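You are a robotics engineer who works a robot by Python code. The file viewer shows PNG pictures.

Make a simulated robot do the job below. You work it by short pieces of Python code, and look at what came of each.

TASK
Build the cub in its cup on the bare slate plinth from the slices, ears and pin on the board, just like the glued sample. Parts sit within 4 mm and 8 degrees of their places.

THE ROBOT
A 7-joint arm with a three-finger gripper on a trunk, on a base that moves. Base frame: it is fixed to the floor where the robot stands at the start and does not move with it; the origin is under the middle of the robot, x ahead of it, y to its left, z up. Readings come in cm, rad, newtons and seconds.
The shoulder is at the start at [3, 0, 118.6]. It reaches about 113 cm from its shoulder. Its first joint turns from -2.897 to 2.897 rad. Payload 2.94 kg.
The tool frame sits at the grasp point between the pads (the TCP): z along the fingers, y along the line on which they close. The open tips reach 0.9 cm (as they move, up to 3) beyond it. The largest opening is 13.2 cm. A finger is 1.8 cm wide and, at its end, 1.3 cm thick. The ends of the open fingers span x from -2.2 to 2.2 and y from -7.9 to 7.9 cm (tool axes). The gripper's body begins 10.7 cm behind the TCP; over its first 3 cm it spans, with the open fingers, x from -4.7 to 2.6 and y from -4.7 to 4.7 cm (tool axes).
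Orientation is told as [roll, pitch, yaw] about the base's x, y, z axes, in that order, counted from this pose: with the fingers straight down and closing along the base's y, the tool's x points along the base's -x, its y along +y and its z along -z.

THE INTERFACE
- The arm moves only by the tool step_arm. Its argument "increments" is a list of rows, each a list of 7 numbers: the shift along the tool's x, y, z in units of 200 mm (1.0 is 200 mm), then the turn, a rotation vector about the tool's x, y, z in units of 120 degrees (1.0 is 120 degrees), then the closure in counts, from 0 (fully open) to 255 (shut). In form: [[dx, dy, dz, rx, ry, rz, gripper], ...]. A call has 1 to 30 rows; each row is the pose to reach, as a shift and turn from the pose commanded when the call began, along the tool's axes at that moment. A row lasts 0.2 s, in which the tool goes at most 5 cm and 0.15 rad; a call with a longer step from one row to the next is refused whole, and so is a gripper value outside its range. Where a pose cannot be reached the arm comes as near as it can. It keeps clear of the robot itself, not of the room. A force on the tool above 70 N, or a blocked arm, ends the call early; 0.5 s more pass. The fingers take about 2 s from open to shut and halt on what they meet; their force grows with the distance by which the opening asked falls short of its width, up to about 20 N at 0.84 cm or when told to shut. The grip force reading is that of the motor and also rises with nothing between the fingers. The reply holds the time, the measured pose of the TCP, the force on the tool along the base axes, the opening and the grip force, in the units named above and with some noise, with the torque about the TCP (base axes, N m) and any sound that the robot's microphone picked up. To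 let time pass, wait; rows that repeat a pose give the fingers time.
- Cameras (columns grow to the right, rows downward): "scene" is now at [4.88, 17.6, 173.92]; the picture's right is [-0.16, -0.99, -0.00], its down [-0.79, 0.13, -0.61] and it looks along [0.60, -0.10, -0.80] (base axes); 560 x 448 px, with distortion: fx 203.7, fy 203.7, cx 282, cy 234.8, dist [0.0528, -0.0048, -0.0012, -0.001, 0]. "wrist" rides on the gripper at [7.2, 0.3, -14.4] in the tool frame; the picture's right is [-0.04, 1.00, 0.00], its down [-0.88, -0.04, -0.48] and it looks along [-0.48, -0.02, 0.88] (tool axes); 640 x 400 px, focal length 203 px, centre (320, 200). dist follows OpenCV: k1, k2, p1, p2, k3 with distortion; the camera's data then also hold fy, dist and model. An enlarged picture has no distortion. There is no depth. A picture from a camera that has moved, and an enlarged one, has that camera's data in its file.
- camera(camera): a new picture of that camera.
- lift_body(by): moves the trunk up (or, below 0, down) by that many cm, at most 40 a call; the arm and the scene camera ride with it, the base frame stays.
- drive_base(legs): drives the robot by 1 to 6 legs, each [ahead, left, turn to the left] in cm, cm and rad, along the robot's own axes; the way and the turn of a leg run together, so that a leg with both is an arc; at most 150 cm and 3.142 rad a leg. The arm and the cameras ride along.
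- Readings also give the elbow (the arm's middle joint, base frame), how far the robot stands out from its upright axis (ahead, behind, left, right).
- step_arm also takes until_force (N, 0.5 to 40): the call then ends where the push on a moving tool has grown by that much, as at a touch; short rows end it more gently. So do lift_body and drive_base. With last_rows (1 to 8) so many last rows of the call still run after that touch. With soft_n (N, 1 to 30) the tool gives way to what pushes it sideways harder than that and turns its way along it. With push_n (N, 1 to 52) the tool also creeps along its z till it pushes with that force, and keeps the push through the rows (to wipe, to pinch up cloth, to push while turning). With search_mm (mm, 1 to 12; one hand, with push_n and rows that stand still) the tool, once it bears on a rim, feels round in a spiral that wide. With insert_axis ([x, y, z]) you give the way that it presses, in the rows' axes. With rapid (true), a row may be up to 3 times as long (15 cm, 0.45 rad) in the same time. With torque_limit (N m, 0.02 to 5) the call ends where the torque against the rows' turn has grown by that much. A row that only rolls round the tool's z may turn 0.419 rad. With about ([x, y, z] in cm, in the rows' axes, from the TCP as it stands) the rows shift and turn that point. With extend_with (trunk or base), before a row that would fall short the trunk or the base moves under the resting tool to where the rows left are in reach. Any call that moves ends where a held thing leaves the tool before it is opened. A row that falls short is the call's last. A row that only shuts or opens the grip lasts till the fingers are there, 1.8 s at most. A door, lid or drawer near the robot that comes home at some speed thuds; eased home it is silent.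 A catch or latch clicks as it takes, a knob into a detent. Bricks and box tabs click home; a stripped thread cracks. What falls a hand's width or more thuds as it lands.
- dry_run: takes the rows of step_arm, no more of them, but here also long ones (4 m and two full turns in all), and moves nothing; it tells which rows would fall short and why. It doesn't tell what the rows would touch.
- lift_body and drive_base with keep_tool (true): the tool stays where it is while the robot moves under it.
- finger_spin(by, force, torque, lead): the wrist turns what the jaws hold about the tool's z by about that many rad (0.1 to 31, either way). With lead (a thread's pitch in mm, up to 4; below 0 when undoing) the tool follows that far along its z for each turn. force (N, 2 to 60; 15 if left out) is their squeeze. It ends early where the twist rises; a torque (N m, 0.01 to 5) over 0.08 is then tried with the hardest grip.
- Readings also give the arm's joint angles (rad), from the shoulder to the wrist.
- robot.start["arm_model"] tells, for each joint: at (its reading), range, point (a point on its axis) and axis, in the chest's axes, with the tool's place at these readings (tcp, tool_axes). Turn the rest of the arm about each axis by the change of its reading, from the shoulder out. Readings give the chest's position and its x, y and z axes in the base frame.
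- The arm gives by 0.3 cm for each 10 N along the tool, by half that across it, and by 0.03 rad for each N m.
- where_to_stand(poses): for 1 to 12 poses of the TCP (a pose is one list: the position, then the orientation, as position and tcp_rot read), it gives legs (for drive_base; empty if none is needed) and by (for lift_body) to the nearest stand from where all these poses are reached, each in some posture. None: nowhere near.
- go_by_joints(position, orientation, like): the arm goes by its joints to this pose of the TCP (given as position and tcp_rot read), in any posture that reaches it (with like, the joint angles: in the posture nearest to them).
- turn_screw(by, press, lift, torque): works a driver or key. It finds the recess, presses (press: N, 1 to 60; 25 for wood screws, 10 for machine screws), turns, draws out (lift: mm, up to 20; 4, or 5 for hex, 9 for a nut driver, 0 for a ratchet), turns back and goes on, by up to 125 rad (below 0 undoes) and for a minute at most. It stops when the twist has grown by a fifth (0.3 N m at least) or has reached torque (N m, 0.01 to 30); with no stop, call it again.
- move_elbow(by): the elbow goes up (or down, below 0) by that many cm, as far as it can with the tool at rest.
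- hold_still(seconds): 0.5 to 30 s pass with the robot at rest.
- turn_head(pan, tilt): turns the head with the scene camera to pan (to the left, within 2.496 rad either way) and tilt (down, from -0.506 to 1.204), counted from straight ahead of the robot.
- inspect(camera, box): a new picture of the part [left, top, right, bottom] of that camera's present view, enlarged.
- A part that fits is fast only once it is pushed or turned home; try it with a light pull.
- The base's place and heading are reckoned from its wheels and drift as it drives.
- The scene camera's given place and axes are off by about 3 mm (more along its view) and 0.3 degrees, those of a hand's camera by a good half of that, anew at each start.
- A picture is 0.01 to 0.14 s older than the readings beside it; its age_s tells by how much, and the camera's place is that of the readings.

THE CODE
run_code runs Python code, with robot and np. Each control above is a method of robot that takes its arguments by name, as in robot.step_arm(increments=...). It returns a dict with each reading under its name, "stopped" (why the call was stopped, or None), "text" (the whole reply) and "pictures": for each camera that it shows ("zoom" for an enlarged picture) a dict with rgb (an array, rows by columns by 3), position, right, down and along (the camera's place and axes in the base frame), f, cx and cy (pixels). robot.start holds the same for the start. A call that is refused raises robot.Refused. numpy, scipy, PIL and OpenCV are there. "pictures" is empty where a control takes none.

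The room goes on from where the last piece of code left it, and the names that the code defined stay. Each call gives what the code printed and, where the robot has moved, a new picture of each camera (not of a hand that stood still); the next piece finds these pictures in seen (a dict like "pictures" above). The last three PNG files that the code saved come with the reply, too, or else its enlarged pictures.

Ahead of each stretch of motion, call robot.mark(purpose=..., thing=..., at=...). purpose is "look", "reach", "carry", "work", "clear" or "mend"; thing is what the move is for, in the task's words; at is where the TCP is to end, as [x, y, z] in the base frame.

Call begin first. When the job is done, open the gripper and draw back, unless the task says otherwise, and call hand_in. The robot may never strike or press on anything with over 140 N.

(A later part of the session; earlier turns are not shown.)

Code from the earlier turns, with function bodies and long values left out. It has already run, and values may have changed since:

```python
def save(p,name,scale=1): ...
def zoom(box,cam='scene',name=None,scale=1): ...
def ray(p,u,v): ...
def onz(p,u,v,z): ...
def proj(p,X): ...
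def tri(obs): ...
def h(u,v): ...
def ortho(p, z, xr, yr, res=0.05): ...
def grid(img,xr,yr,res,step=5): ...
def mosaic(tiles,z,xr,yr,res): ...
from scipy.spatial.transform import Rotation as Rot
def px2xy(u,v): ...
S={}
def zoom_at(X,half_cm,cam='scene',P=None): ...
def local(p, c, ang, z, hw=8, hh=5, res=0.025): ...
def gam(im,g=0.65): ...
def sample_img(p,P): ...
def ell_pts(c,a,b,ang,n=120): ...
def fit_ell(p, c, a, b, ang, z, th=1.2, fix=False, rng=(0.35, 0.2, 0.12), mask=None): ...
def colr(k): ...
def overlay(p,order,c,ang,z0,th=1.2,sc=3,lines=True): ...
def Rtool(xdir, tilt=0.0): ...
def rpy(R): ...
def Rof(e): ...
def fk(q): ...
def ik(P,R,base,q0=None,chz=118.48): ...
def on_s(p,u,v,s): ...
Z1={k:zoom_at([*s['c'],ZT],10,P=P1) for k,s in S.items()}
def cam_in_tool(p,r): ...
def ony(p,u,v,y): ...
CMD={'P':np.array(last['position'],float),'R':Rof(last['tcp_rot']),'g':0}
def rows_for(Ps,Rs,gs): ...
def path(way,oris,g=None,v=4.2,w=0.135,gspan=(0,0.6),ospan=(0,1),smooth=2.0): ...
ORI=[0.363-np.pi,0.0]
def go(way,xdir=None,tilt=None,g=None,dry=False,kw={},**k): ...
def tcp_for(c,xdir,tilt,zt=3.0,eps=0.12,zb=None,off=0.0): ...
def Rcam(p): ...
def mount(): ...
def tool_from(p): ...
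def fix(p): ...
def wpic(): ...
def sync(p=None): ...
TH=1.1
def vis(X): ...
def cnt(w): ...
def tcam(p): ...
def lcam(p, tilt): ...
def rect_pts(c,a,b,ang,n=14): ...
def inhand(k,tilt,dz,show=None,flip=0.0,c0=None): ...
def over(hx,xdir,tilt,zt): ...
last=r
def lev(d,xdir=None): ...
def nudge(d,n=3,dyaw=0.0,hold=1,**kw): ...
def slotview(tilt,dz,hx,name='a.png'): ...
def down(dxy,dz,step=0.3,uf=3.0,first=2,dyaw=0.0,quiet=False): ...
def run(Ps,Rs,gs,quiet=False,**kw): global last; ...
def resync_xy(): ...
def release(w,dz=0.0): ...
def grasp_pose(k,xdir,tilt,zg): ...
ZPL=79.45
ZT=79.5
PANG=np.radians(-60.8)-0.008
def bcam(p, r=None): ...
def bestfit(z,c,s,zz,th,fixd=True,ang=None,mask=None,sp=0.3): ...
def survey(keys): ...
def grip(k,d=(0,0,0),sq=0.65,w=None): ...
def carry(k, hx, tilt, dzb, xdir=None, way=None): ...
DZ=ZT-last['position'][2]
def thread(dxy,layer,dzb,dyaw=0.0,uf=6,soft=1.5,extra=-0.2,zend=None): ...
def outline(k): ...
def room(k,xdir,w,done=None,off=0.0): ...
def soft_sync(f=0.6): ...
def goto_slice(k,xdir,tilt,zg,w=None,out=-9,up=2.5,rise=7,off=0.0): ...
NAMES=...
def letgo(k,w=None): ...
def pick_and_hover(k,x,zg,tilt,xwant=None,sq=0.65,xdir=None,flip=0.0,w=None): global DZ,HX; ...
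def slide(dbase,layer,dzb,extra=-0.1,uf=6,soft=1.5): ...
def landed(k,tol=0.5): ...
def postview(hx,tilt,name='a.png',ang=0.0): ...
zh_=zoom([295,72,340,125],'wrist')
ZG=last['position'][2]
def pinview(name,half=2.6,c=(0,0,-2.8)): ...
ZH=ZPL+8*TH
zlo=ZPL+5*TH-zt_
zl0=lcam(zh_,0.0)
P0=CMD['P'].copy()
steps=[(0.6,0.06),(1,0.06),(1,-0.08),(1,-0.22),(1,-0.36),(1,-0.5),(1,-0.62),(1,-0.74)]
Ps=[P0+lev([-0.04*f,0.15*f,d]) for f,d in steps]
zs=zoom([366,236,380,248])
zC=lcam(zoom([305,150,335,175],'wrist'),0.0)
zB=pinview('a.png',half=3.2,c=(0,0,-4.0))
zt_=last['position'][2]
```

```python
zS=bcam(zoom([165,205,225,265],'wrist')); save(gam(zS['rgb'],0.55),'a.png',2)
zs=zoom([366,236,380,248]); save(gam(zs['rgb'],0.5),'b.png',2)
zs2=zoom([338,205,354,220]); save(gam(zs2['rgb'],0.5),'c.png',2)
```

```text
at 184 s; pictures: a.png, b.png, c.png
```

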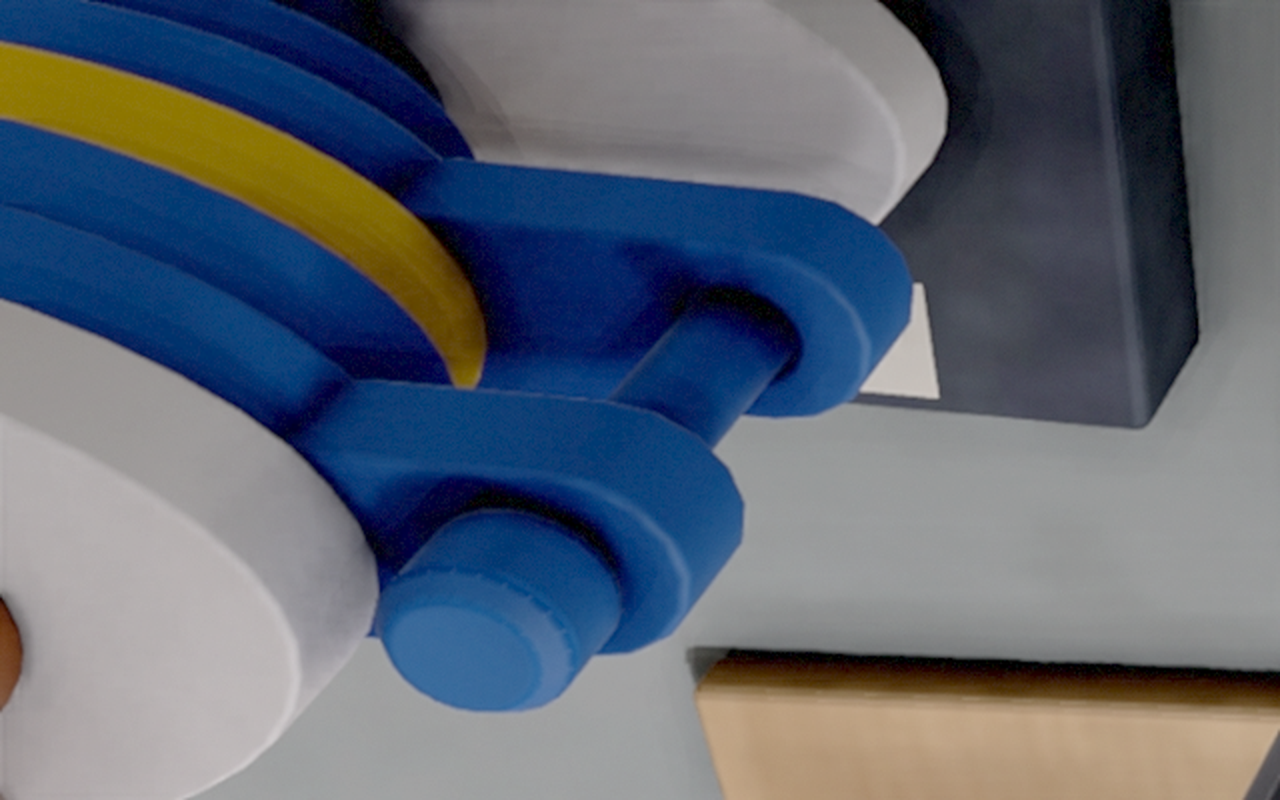

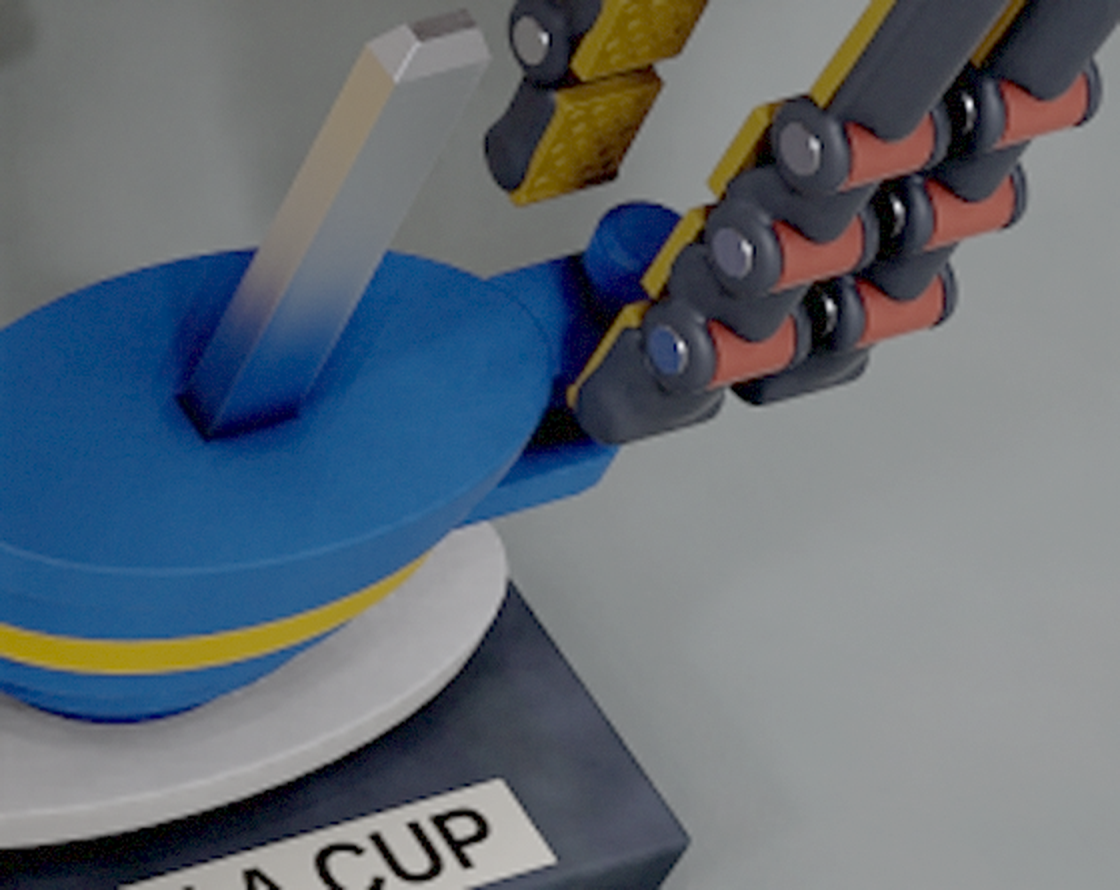

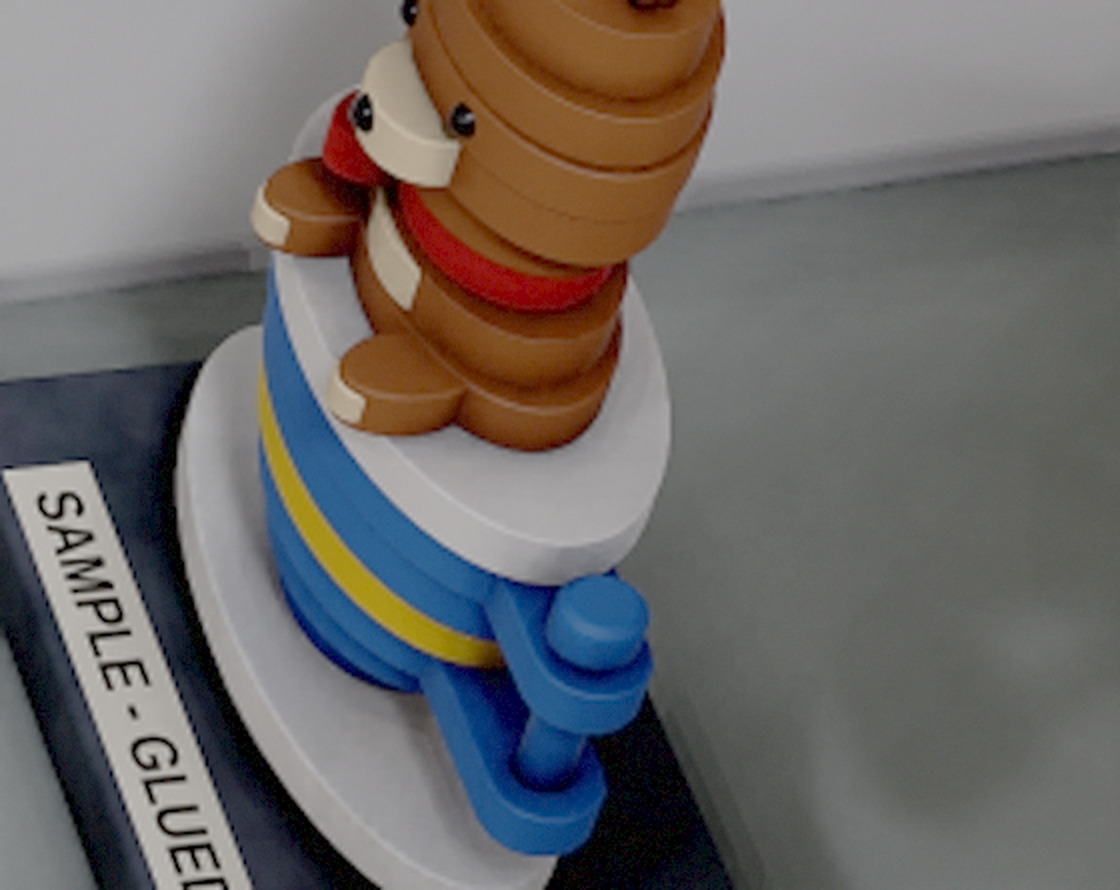

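```python
zt_=last['position'][2]
e=onz(zB,*h(662,250),ZH-zt_); print('handle end',e.round(3),'bottom',onz(zB,*h(660,221),ZH-TH-zt_).round(3),'lower end',onz(zB,*h(658,134),ZH-3*TH-zt_).round(3),'lower sliver',onz(zB,*h(660,203),ZH-3*TH-zt_).round(3))
for gap in (0,0.2,0.4,0.6,0.8):
    zz=ZH+gap-zt_; print(gap,'head edge',onz(zB,*h(660,367),zz).round(3),'top centre',onz(zB,*h(661,515),zz+0.95).round(3),'dia',np.linalg.norm(onz(zB,*h(553,503),zz+0.72)-onz(zB,*h(767,495),zz+0.72)).round(3))
print('sample: lower hole',onz(zS,*h(728,345),ZH-3*TH).round(2),'upper handle end',onz(zS,*h(686,590),ZH).round(2),'lower end',onz(zS,*h(868,350),ZH-3*TH).round(2))
for gap in (0,0.2,0.4): print(gap,onz(zS,*h(467,655),ZH+gap+0.95).round(2))
```

```text
handle end [ 1.335 -0.223 -3.73 ] bottom [ 1.202 -0.203 -4.83 ] lower end [ 1.272 -0.188 -7.03 ] lower sliver [ 0.641 -0.179 -7.03 ]
0 head edge [ 0.38  -0.167 -3.73 ] top centre [-0.454 -0.139 -2.78 ] dia 1.657
0.2 head edge [ 0.459 -0.17  -3.53 ] top centre [-0.36  -0.143 -2.58 ] dia 1.638
0.4 head edge [ 0.539 -0.174 -3.33 ] top centre [-0.267 -0.146 -2.38 ] dia 1.619
0.6 head edge [ 0.618 -0.177 -3.13 ] top centre [-0.173 -0.15  -2.18 ] dia 1.6
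0.8 head edge [ 0.697 -0.18  -2.93 ] top centre [-0.08  -0.154 -1.98 ] dia 1.581
sample: lower hole [106.62  -8.97  84.95] upper handle end [105.39  -9.4   88.25] lower end [105.39  -9.51  84.95]
0 [106.61  -8.96  89.2 ]
0.2 [106.53  -9.21  89.4 ]
0.4 [106.45  -9.46  89.6 ]
at 184 s; pictures: none, as the robot has not moved
```

```python
robot.mark(purpose='mend',thing='pin',at=[96.7,-23.5,91.7])
P0=CMD['P']+lev([0,-0.03,0]); R0_=CMD['R']; g=cnt(1.0)
piv=P0+lev([0,-0.15,-4.28]); ax=lev([0,1,0])
Ps=[P0,P0];Rs=[R0_,R0_]
for f in (0.4,0.8,1,1):
    Q=Rot.from_rotvec(ax*np.radians(3.5)*f).as_matrix(); Ps.append(piv+Q@(P0-piv)+[0,0,0.1*min(1,2*f)]); Rs.append(Q@R0_)
print(lev(Ps[-1]-P0,-ORI[0]),np.abs(Rs[-1]-Rtool(ORI[0],np.radians(-3.5))).max())
r=run(Ps,Rs,[g]*6); ORI[1]=np.radians(-3.5)
zC=lcam(zoom([300,140,340,200],'wrist'),ORI[1]); save(gam(zC['rgb'],0.5),'a.png',2)
zs=zoom([366,236,380,248]); save(gam(zs['rgb'],0.5),'b.png')
```

```text
[2.61287749e-01 6.35602682e-15 9.20169372e-02] 1.1102230246251565e-16
t 186.2 pos [96.79, -23.57, 91.94] err [ 0.01  0.06 -0.05] [ 0.    -0.003 -0.002] F [0.2, -0.2, -0.1] T [0.0, 0.03, 0.04] w 1.45 gf 9.4 q [ 0.63  0.65  0.45  1.18  0.06  0.9  -2.38] trunk -25.0
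at 186 s; pictures: scene, wrist, a.png, b.png
```

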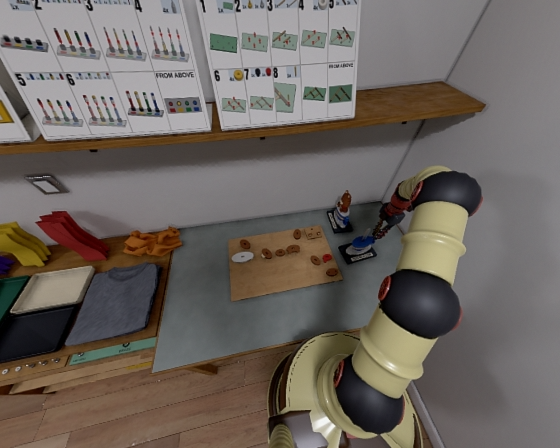

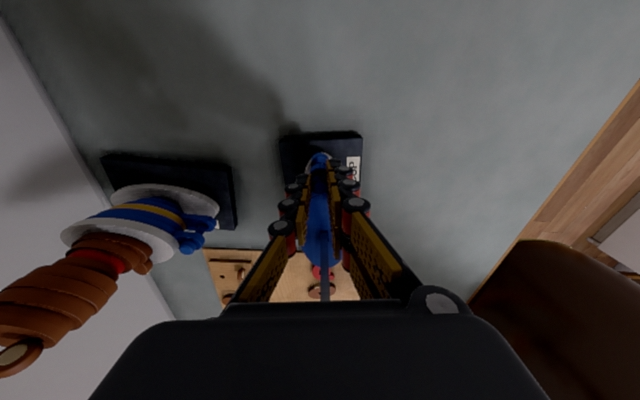

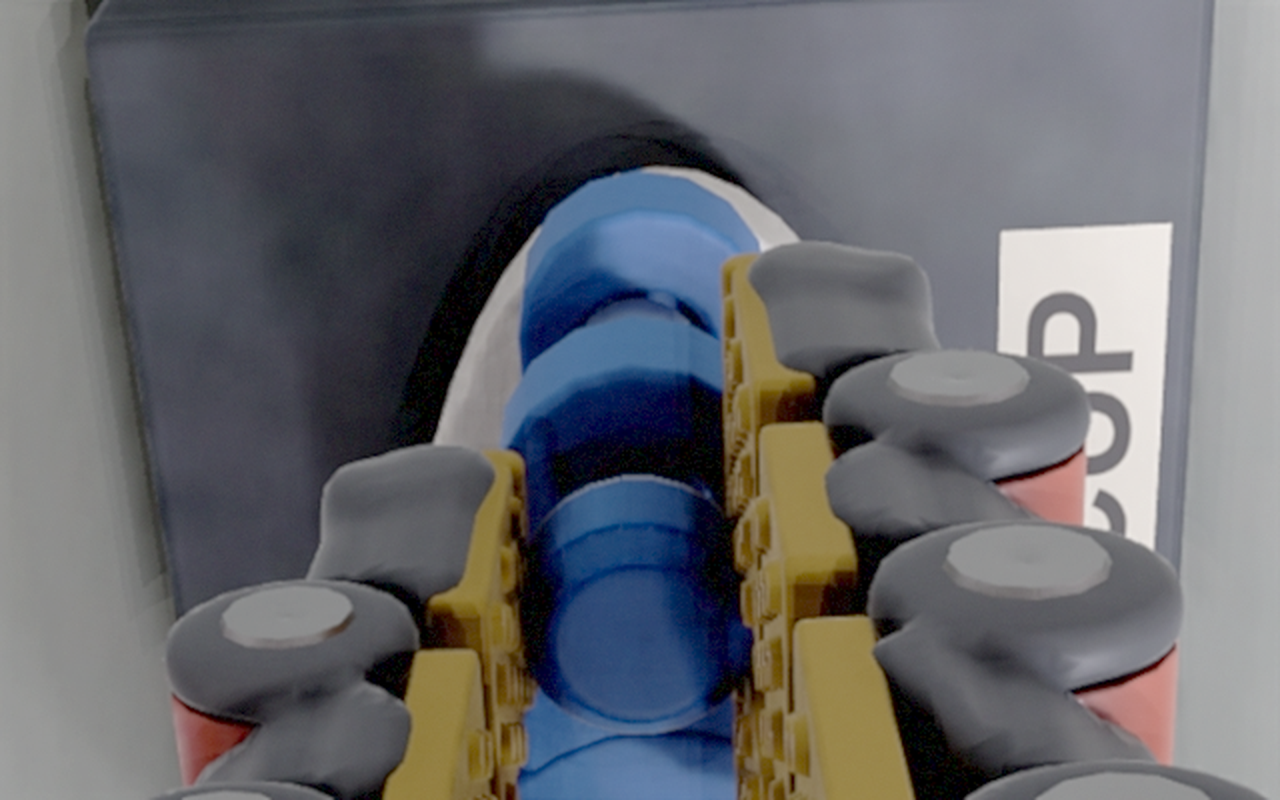

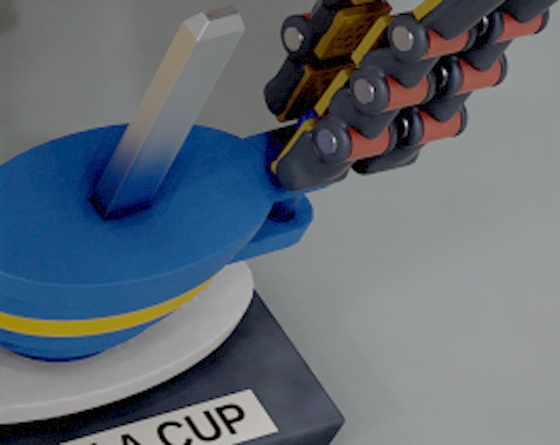

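```python
r=down([0.0,0.0],-0.66,step=0.11,uf=3.5)
print('head underside at',last['position'][2]-(ZG-82.4),'handle top',ZH)
zC=lcam(zoom([300,140,340,200],'wrist'),ORI[1]); save(gam(zC['rgb'],0.5),'a.png',2)
zs=zoom([366,236,380,248]); save(gam(zs['rgb'],0.5),'b.png')
```

```text
t 187.5 pos [96.69, -23.73, 91.51] err [-0.09 -0.1   0.18] [ 0.004 -0.003 -0.001] F [-0.5, -0.5, 2.6] T [0.0, 0.08, 0.0] w 1.45 gf 9.3 q [ 0.63  0.66  0.45  1.17  0.06  0.9  -2.38] trunk -25.0
head underside at 88.38000000000001 handle top 88.25
at 188 s; pictures: scene, wrist, a.png, b.png
```

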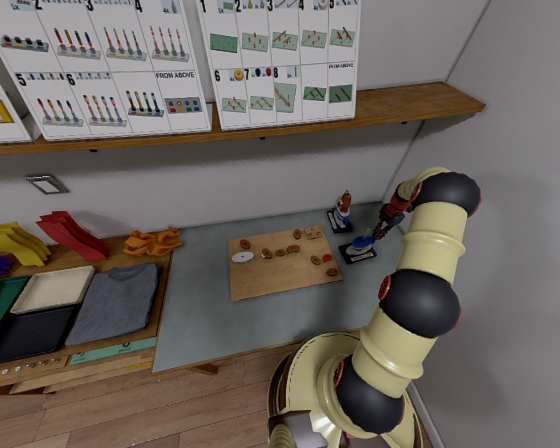

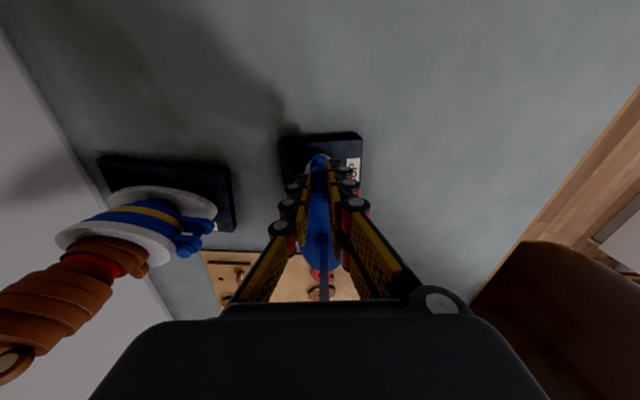

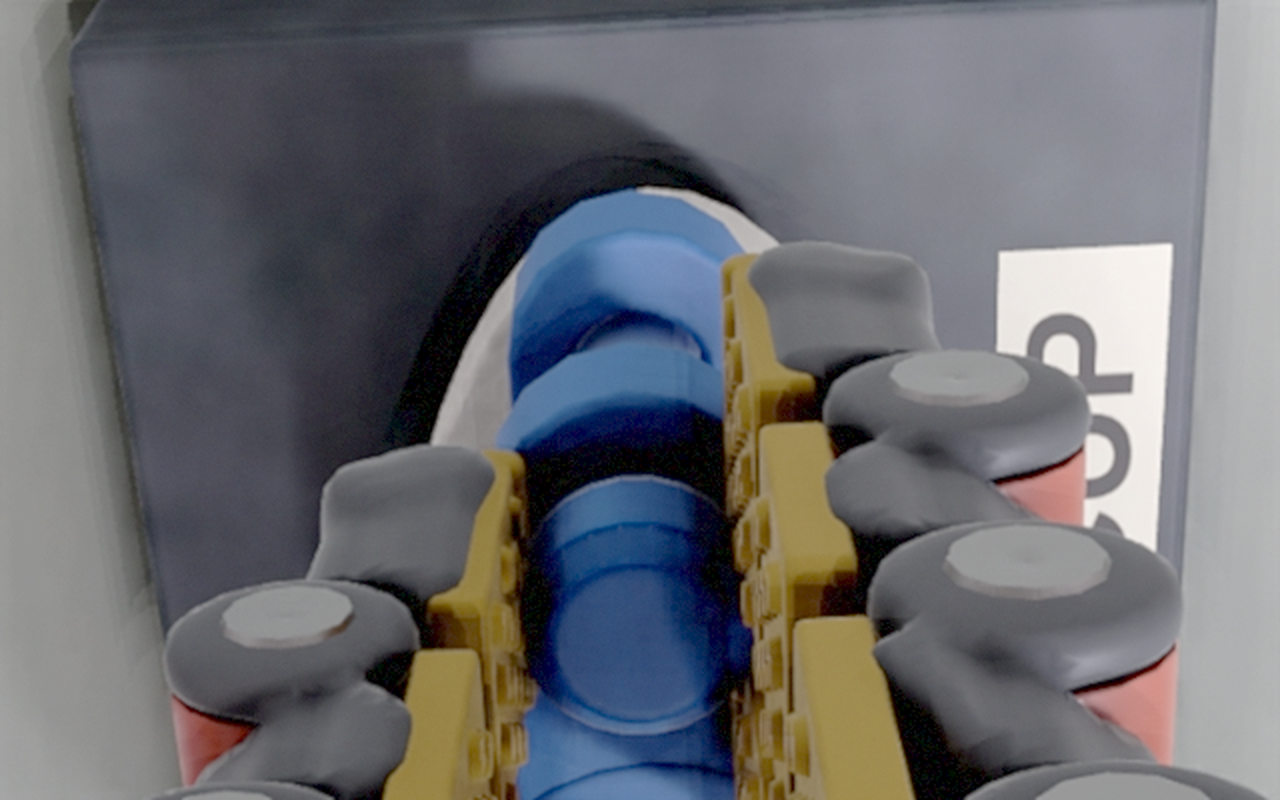

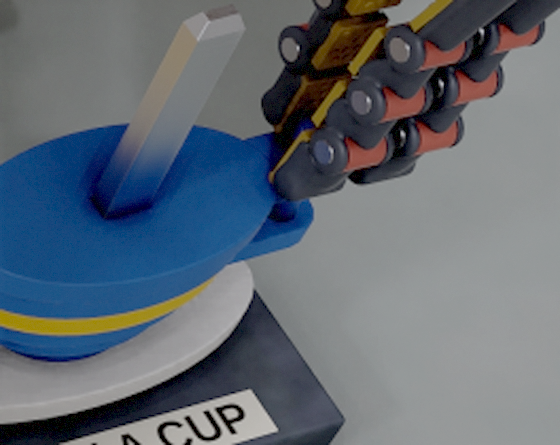

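```python
robot.mark(purpose='clear',thing='pin',at=[96.7,-23.6,95.0])
r=release(3.4,dz=0.1); zt_=last['position'][2]
zC=lcam(zoom([300,140,340,200],'wrist'),ORI[1]); save(gam(zC['rgb'],0.5),'c.png',2)
soft_sync()
S['rim']['c']=np.array([76.7,42.1]); xd=S['rim']['ang']; G=grasp_pose('rim',xd,0.0,82.1); P0=CMD['P']
robot.mark(purpose='reach',thing=NAMES['rim'],at=G.round(1).tolist())
r=go([P0+[0,0,3],[88,-25,95.5],[82,-14,95],G+[0,-3,8],G+[0,0,4],G],xd,0.0,g=cnt(7.4),gspan=(0.25,0.7),smooth=1.5,ospan=(0.1,0.8),v=4.4)
x,zz_=inhand('rim',0.0,ZT-last['position'][2]); save(gam(zz_['rgb']),'a.png')
zs=zoom([350,228,382,256]); save(gam(zs['rgb']),'b.png',2)
```

```text
t 188.6 pos [96.5, -23.58, 91.32] err [-0.28  0.05 -0.11] [ 0.003 -0.001 -0.001] F [0.8, 0.1, 0.2] T [0.02, 0.01, 0.03] w 3.37 gf 0.1 q [ 0.63  0.65  0.46  1.18  0.06  0.89 -2.38] trunk -25.0
t 194.2 pos [76.85, 42.41, 81.93] err [ 0.15  0.31 -0.17] [-0.003 -0.002  0.002] F [-0.8, 0.6, 0.4] T [0.03, 0.0, 0.0] w 8.45 gf 0.0 q [-0.44  0.74  0.53  1.18 -0.    0.7  -1.16] trunk -25.0
inhand rim [ 0.2   -0.286  5.837  3.023] ang -0.09 e 0.009 120 scale 0.9996 1.0135
at 194 s; pictures: scene, wrist, c.png, a.png, b.png
```

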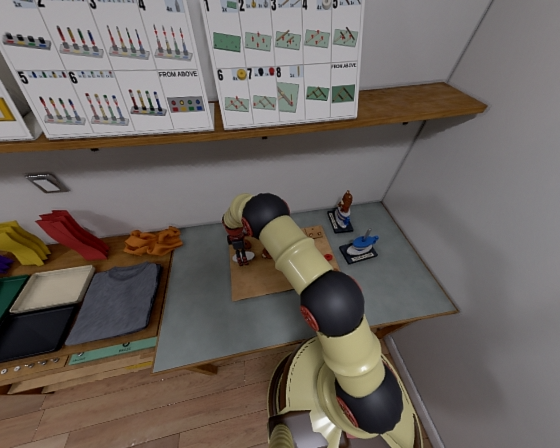

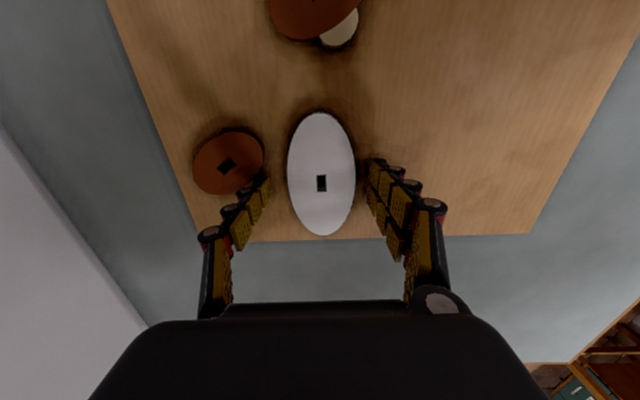

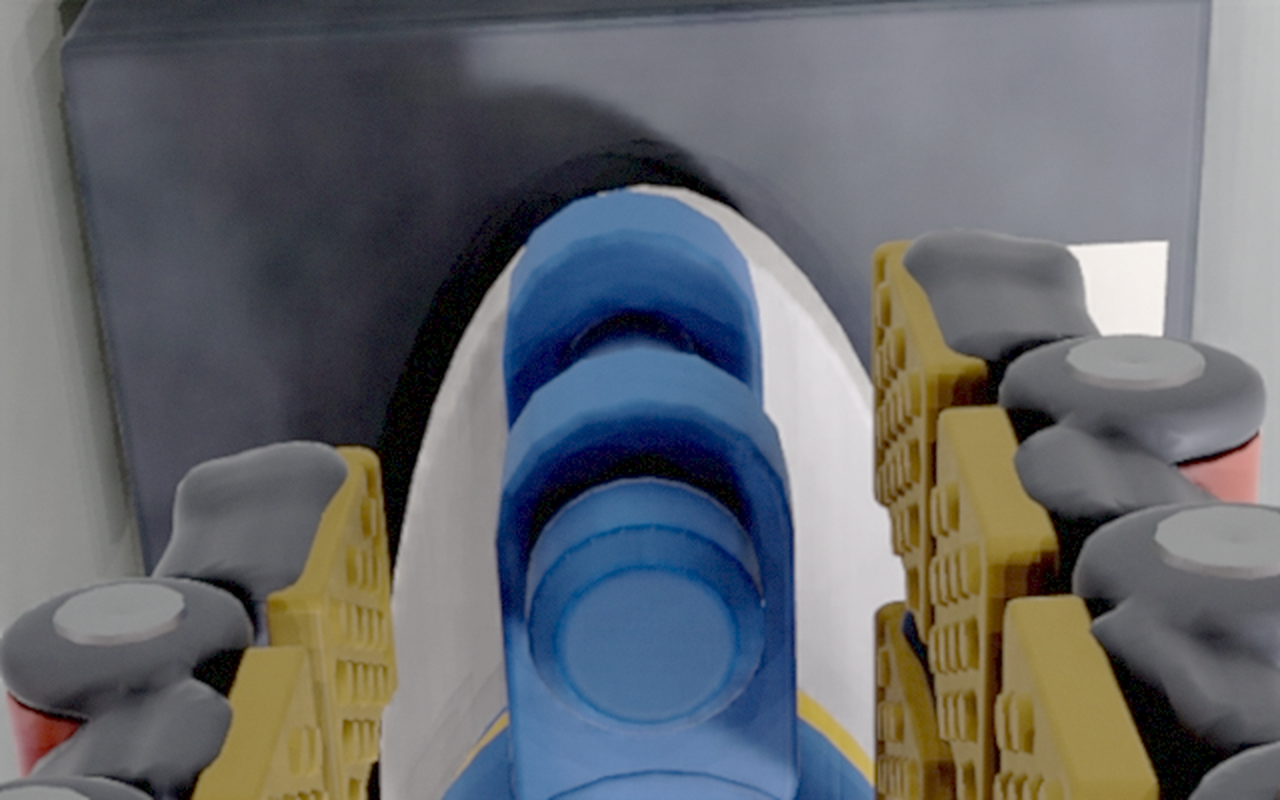

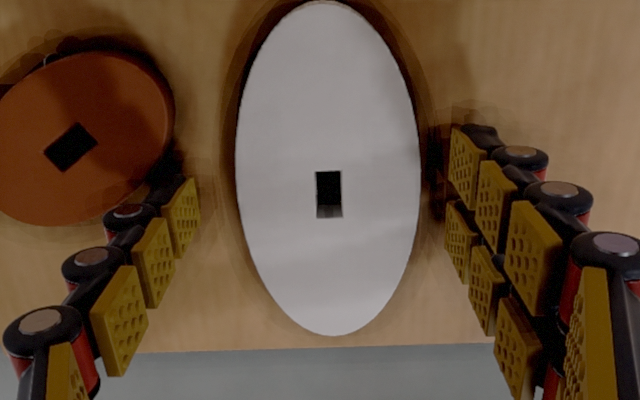

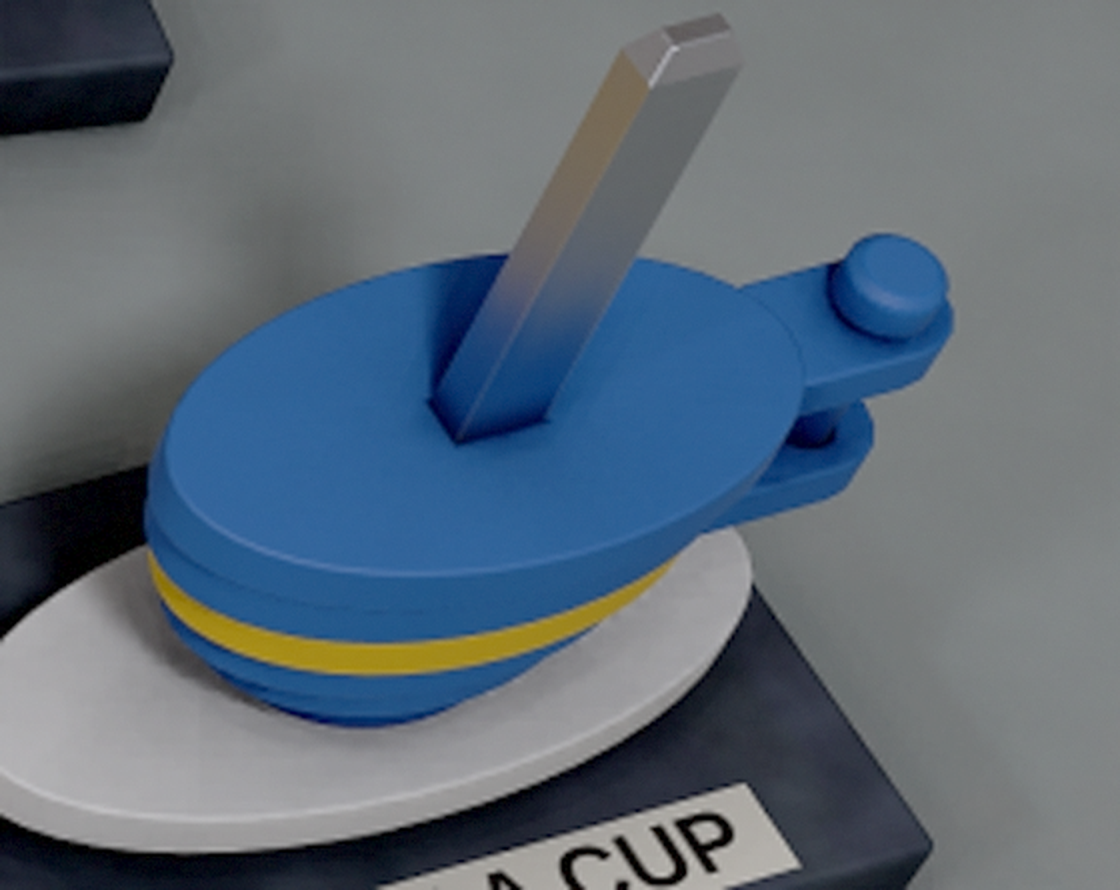

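```python
survey(['eyes'])
_path=path
def path(way,oris,g=None,gspan=(0,0.6),**k):
    Ps,Rs,gs=_path(way,oris,g,gspan=gspan,**k); n=len(gs); g1=gs[-1]
    if abs(g1-CMD['g'])<7: g1=CMD['g']
    return Ps,Rs,[CMD['g'] if (i+1)/n<gspan[0] else g1 for i in range(n)]
S['rim']['b']=3.0; POST=np.array([93.07,-17.55]); PREAD=np.array([93.06,-17.43])
z=pick_and_hover('rim',x,81.95,0.0); W_HELD=last['gripper_width']
```

```text
eyes [84.9  43.54] d [-0.01 -0.14] dang -0.5 0.015 120
t 196.9 pos [76.72, 41.91, 81.8] err [ 0.14  0.08 -0.3 ] [-0.005 -0.002  0.001] F [0.8, 0.6, -0.5] T [0.02, 0.01, -0.02] w 5.94 gf 11.2 q [-0.44  0.73  0.53  1.18 -0.01  0.69 -1.17] trunk -25.0
   ['mean force: [-0.03, 0.0, 0.3]']
inhand rim [-0.009 -0.07   5.793  2.995] ang -0.1 e 0.009 120 scale 0.992 0.9982
t 202.1 pos [93.37, -17.38, 102.34] err [0.23 0.14 0.14] [-0.004  0.    -0.001] F [-0.4, -1.0, 0.1] T [-0.01, 0.0, 0.0] w 5.94 gf 12.1 q [ 0.53  0.39  0.46  1.35 -0.    0.92 -2.24] trunk -25.0
inhand rim [-0.006 -0.075  5.801  2.978] ang 0.01 e 0.01 120 scale 0.9934 0.9928
   offset by readings [-0.1  -0.22]
at 202 s; pictures: scene, wrist, a.png
```

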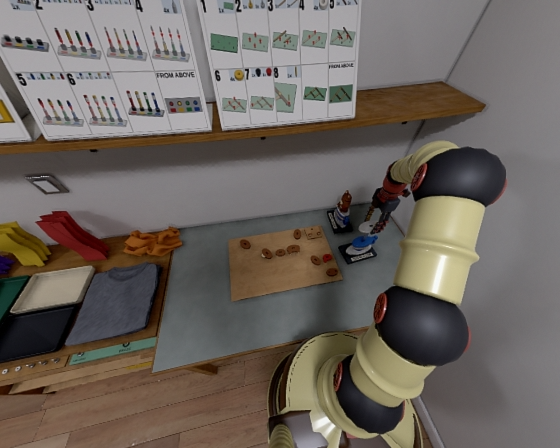

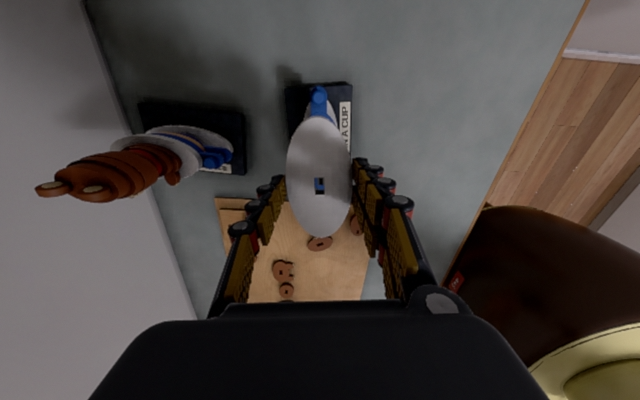

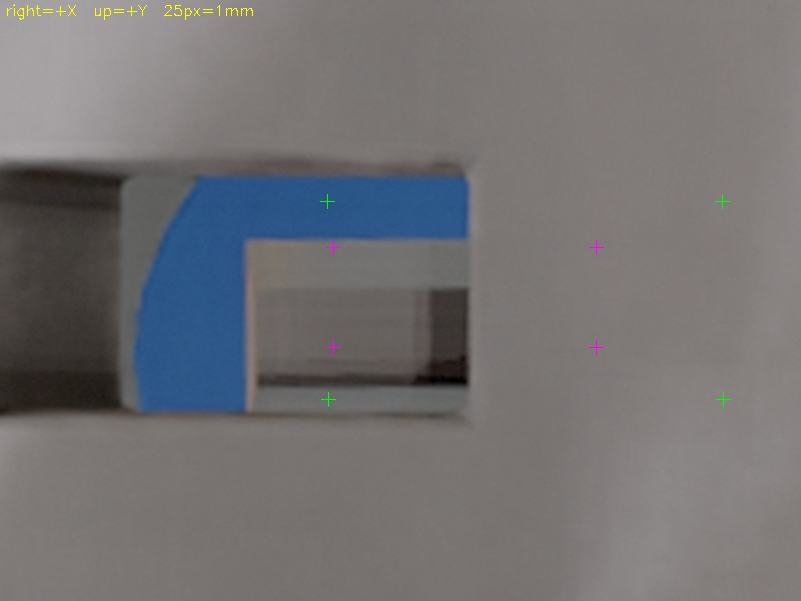

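```python
S['eyes']['c']=np.array([84.91,43.58])
r=thread([-0.2,-0.18],8,-DZ+TH,dyaw=0.0,extra=-0.05); print(landed('rim'))
zlg=bcam(zoom_at([*S['legs']['c'],ZT],5,'wrist',bcam(wpic())))
s=S['legs']; im=np.ascontiguousarray(gam(local(Z1['legs'],s['c']+[0.5,0.0],s['ang'],79.7,hw=5,hh=5,res=0.0125))); save(im,'a.png')
```

```text
t 207.4 pos [93.09, -17.44, 91.83] err [ 0.21 -0.    0.23] [-0.004  0.    -0.001] F [-1.3, 1.0, 4.1] T [0.01, 0.01, -0.01] w 5.94 gf 11.6 q [ 0.53  0.5   0.54  1.34 -0.    0.76 -2.24] trunk -25.0
   underside at 88.43 layer at 88.25 post by reading [ 93.02 -17.47] by cmd [ 92.81 -17.47]
True
at 207 s; pictures: scene, wrist, a.png
```

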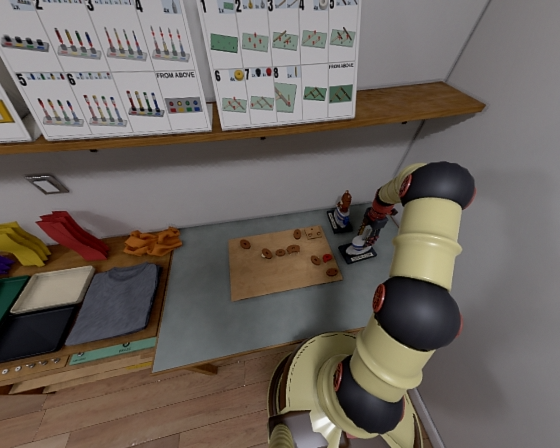

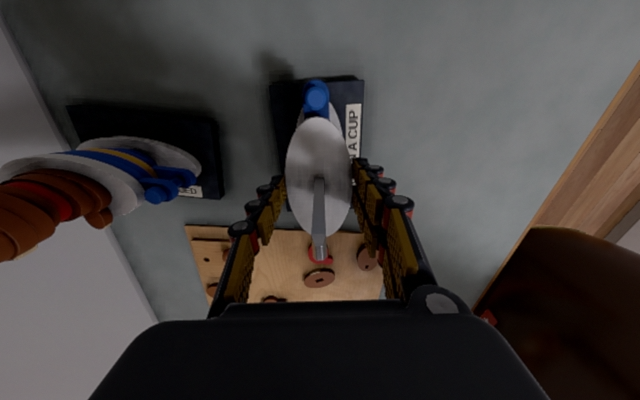

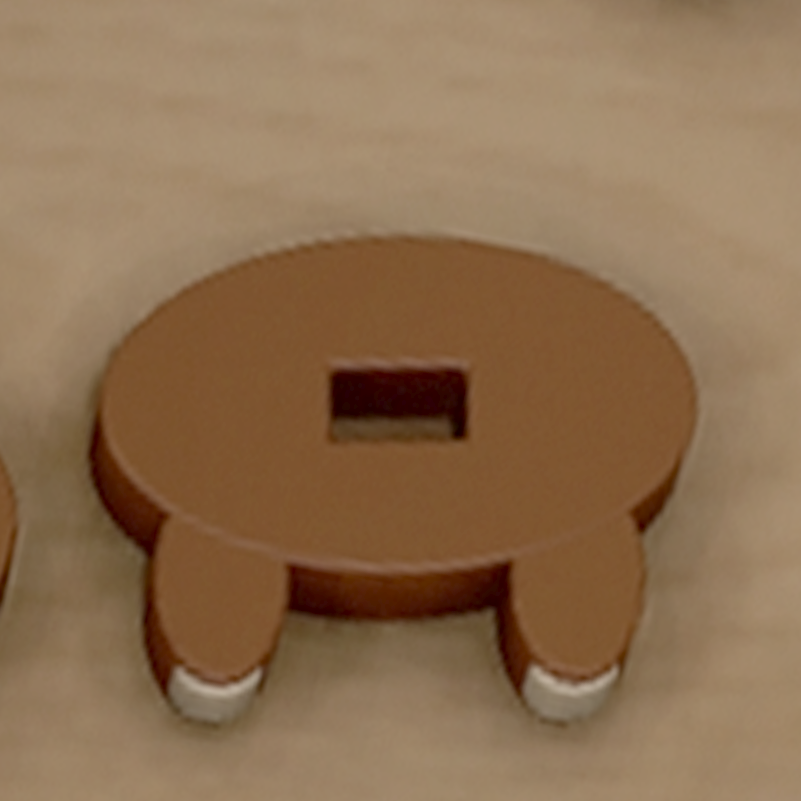

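```python
letgo('rim',7.3)
def goto2(k,xdir,zg,w,out=-7.5,up=2.0,rise=4.5,off=(0,0),o0=None,wrot=0.146,dry=False):
    c=S[k]['c']; G=np.array([c[0],c[1],zg])+lev([off[0],off[1],0],xdir); P0=CMD['P']
    if not dry: robot.mark(purpose='reach',thing=NAMES[k],at=G.round(1).tolist())
    A=P0+lev([out,0,rise]); d=G-A; d[2]=0; L=np.linalg.norm(d); u=d/L
    B=G-u*min(2.5,L/3); B[2]=max(zg+5.5,89.0)
    way=[P0+[0,0,up],A,B,G+[0,0,2.8],G]
    seg=np.linalg.norm(np.diff(np.vstack([P0,way]),axis=0),axis=1); tot=seg.sum()
    return go(way,xdir,0.0,g=cnt(w),gspan=(0.3,0.6),smooth=1.1,ospan=((seg[0]+seg[1]*0.75)/tot,1-3.5/tot),v=4.4,w=wrot,dry=dry)
xd=S['legs']['ang']-np.pi
Ps,Rs,gs=goto2('legs',xd,83.5,5.6,dry=True)
if len(Ps)<=30:
    r=goto2('legs',xd,83.5,5.6)
    x,zz_=inhand('legs',0.0,ZT-last['position'][2]); save(gam(zz_['rgb']),'a.png',2)
```

```text
t 209.0 pos [93.11, -17.39, 91.84] err [0.23 0.05 0.24] [-0.002  0.002 -0.001] F [-0.3, -0.2, 0.1] T [0.02, 0.02, -0.01] w 7.27 gf 0.0 q [ 0.53  0.5   0.53  1.34 -0.    0.76 -2.24] trunk -25.0
   ['mean force: [-0.12, -0.54, 0.05]']
27 rows
would fall short: row 25, 26, 27 (row 25: joint 7 at its end (1 is at the shoulder); short by 0.5 cm and 1.78 rad; another posture of the arm reaches the last pose; with extend_with the robot looks for a place from which the rows are in reach)
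t 215.6 pos [87.62, 16.71, 83.75] err [ 0.13 -0.15  0.25] [-0.002 -0.005  0.   ] F [0.4, 0.7, -0.6] T [-0.05, -0.02, 0.04] w 5.59 gf 0.0 q [-0.02  0.57  0.61  1.34 -0.01  0.61  1.57] trunk -25.0
inhand legs [0.224 0.049 3.683 2.092] ang 0.86 e 0.011 120 scale 0.9911 1.0173
at 216 s; pictures: scene, wrist, a.png
```

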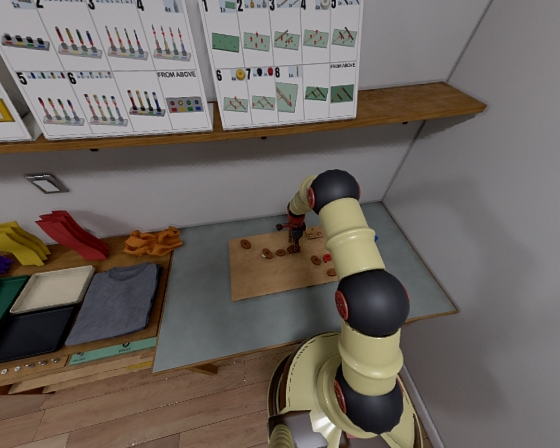

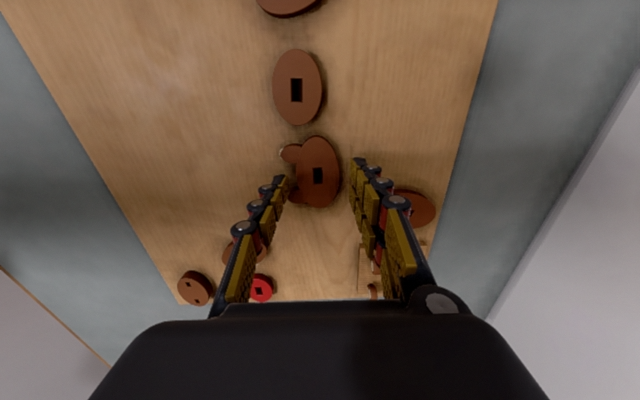

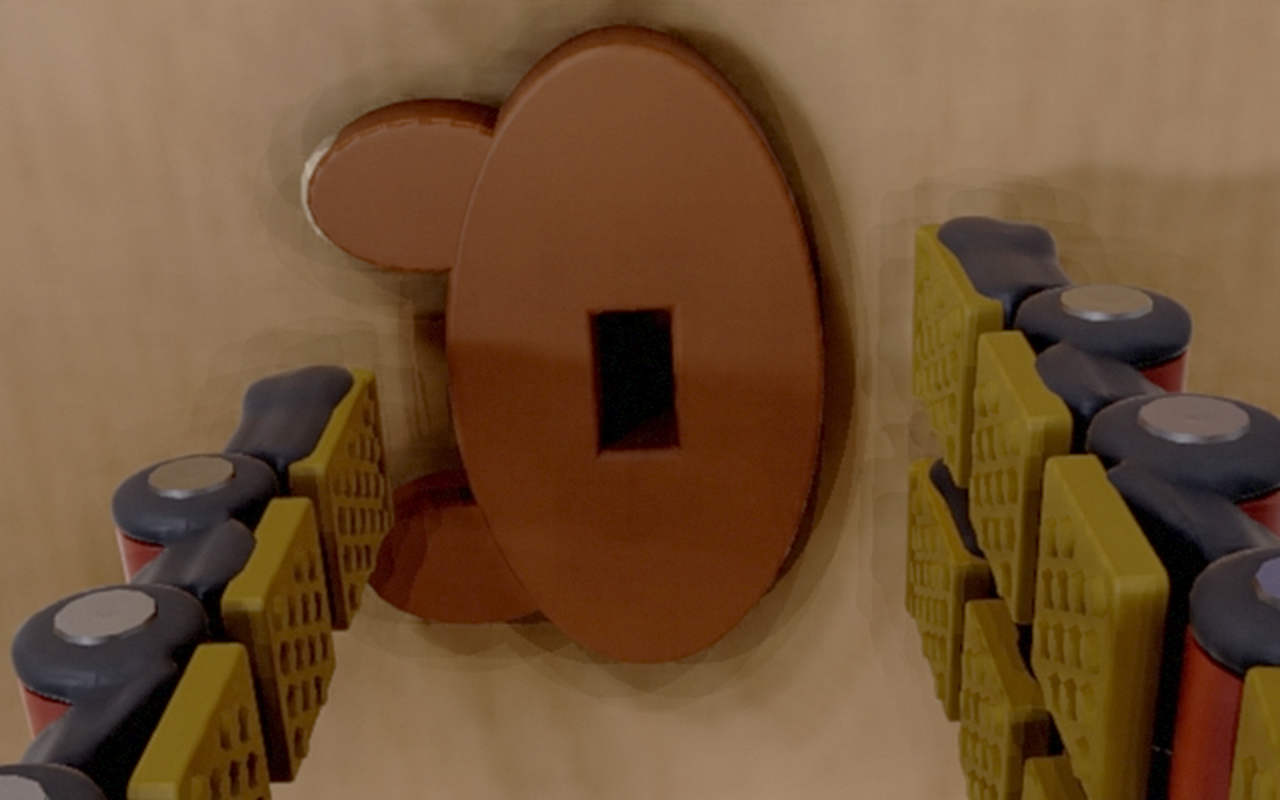

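```python
print('slot',np.mean([onz(zz_,*h(*q),ZT-last['position'][2]) for q in [(589,309),(677,305),(682,451),(596,455)]],0))
survey(['bsmall','scarf','top'])
r=down([0.22,0.1],81.95-last['position'][2],step=0.45,uf=4)
x,_=inhand('legs',0.0,ZT-last['position'][2])
PANG2=PANG-np.pi
z=pick_and_hover('legs',x,81.95,0.0,xdir=PANG2); W_HELD=last['gripper_width']
zs=zoom([352,208,392,250]); save(gam(zs['rgb']),'b.png')
```

```text
slot [ 0.22634995  0.04624452 -4.25      ]
  bsmall [83.36 23.29] d [-0.04  0.13] dang 0.5 0.011 120
  scarf [85.65 -1.65] d [0.07 0.11] dang -1.1 0.011 120
  top [77.3  -4.69] d [0.11 0.09] dang -0.2 0.011 120
STOPPED: stopped in row 4: the force on the tool changed by as much as was asked; the commanded pose now lies on the row's line, as far along as the tool got
t 217.2 pos [87.48, 17.01, 81.77] err [ 0.17 -0.02  0.  ] [-0.002 -0.005  0.   ] F [0.4, 0.3, 2.1] T [-0.02, 0.03, -0.02] w 5.59 gf 0.1 q [-0.03  0.6   0.62  1.33 -0.01  0.58  1.58] trunk -25.0
inhand legs [-0.117 -0.09   3.671  2.088] ang 1.07 e 0.011 120 scale 0.9876 1.0152
t 218.9 pos [87.43, 16.9, 81.75] err [ 0.08 -0.02 -0.2 ] [-0.009 -0.005 -0.001] F [0.3, 0.4, 0.0] T [-0.02, 0.0, -0.01] w 4.19 gf 11.8 q [-0.03  0.6   0.61  1.33 -0.01  0.59  1.58] trunk -25.0
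   ['mean force: [0.06, 0.04, 0.19]']
inhand legs [-0.045 -0.074  3.518  2.084] ang 0.91 e 0.013 120 scale 0.9466 1.0133
t 222.9 pos [92.75, -17.59, 102.13] err [-0.23 -0.05 -0.02] [ 0.002 -0.001  0.   ] F [-0.5, 0.6, 0.5] T [-0.02, -0.04, -0.03] w 4.19 gf 11.9 q [0.53 0.38 0.47 1.36 0.   0.92 0.91] trunk -25.0
inhand legs [ 0.069 -0.076  3.629  2.075] ang 0.18 e 0.008 120 scale 0.9764 1.0088
   offset by readings [-0.07 -0.27]
at 223 s; pictures: scene, wrist, a.png, b.png
```

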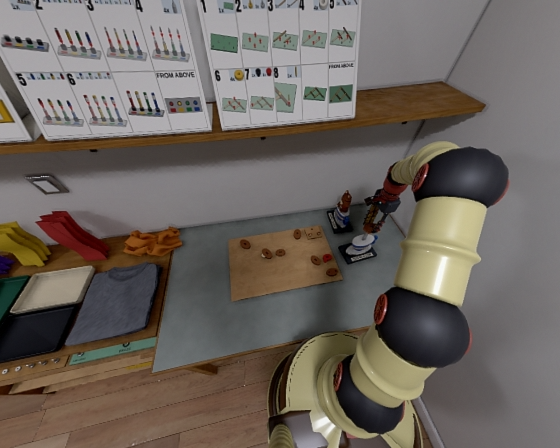

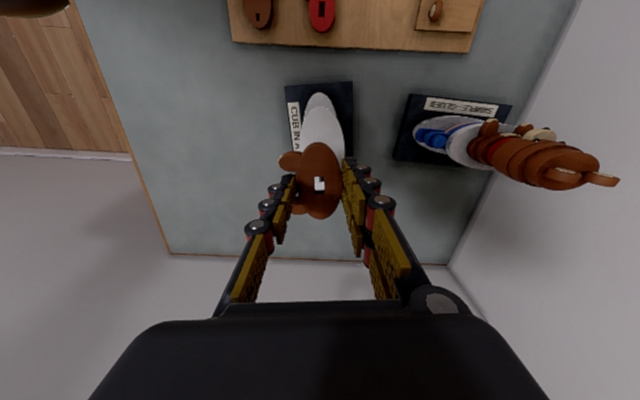

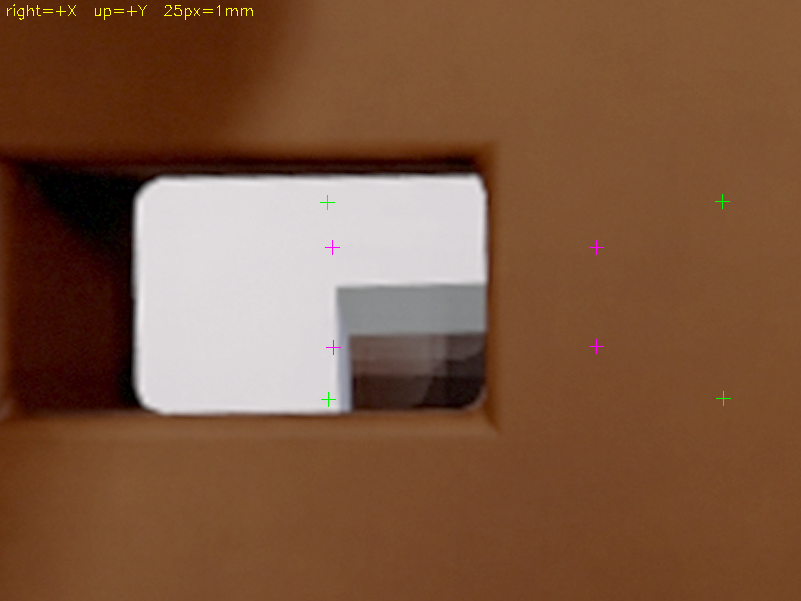

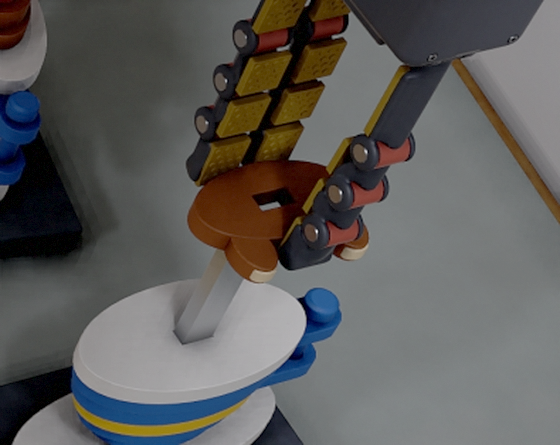

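```python
ZPL=79.55
r=thread([0.03,-0.32],9,-DZ+TH,dyaw=0.012,extra=0.0)
if landed('legs'):
    letgo('legs',5.5)
    S['belly']['c']=np.array([82.53,4.05]); S['scarf']['c']=np.array([85.63,-1.76]); S['top']['c']=np.array([77.31,-4.76]); S['bsmall']['c']=np.array([83.39,23.24])
    xd=S['belly']['ang']-np.pi
    r=goto2('belly',xd,83.4,5.2,out=7.0,rise=3.0,off=(0,-0.1))
    x,zz_=inhand('belly',0.0,ZT-last['position'][2]); save(gam(zz_['rgb']),'a.png',2)
```

```text
t 227.8 pos [93.11, -17.37, 92.89] err [-0.14 -0.    0.09] [ 0.    -0.002 -0.001] F [-1.2, -2.2, 1.9] T [-0.01, 0.01, 0.04] w 4.19 gf 11.6 q [0.53 0.48 0.53 1.35 0.   0.77 0.91] trunk -25.0
   underside at 89.54 layer at 89.45 post by reading [ 93.14 -17.27] by cmd [ 93.29 -17.27]
t 228.7 pos [93.04, -17.21, 92.78] err [-0.21  0.16 -0.02] [ 0.001 -0.     0.002] F [0.5, -0.2, 0.1] T [-0.01, 0.02, 0.01] w 5.49 gf 0.2 q [0.53 0.48 0.54 1.35 0.   0.77 0.91] trunk -25.0
   ['mean force: [-0.08, -0.14, 1.46]']
t 233.3 pos [82.38, 4.13, 83.3] err [-0.07  0.02 -0.1 ] [-0.003 -0.    -0.003] F [0.5, 0.8, 0.2] T [-0.02, -0.01, -0.01] w 5.49 gf 0.0 q [ 0.16  0.4   0.71  1.56 -0.    0.47 -0.67] trunk -25.0
inhand belly [-0.085  0.18   3.1    1.998] ang -0.23 e 0.007 120 scale 0.9936 1.0023
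at 233 s; pictures: scene, wrist, a.png
```

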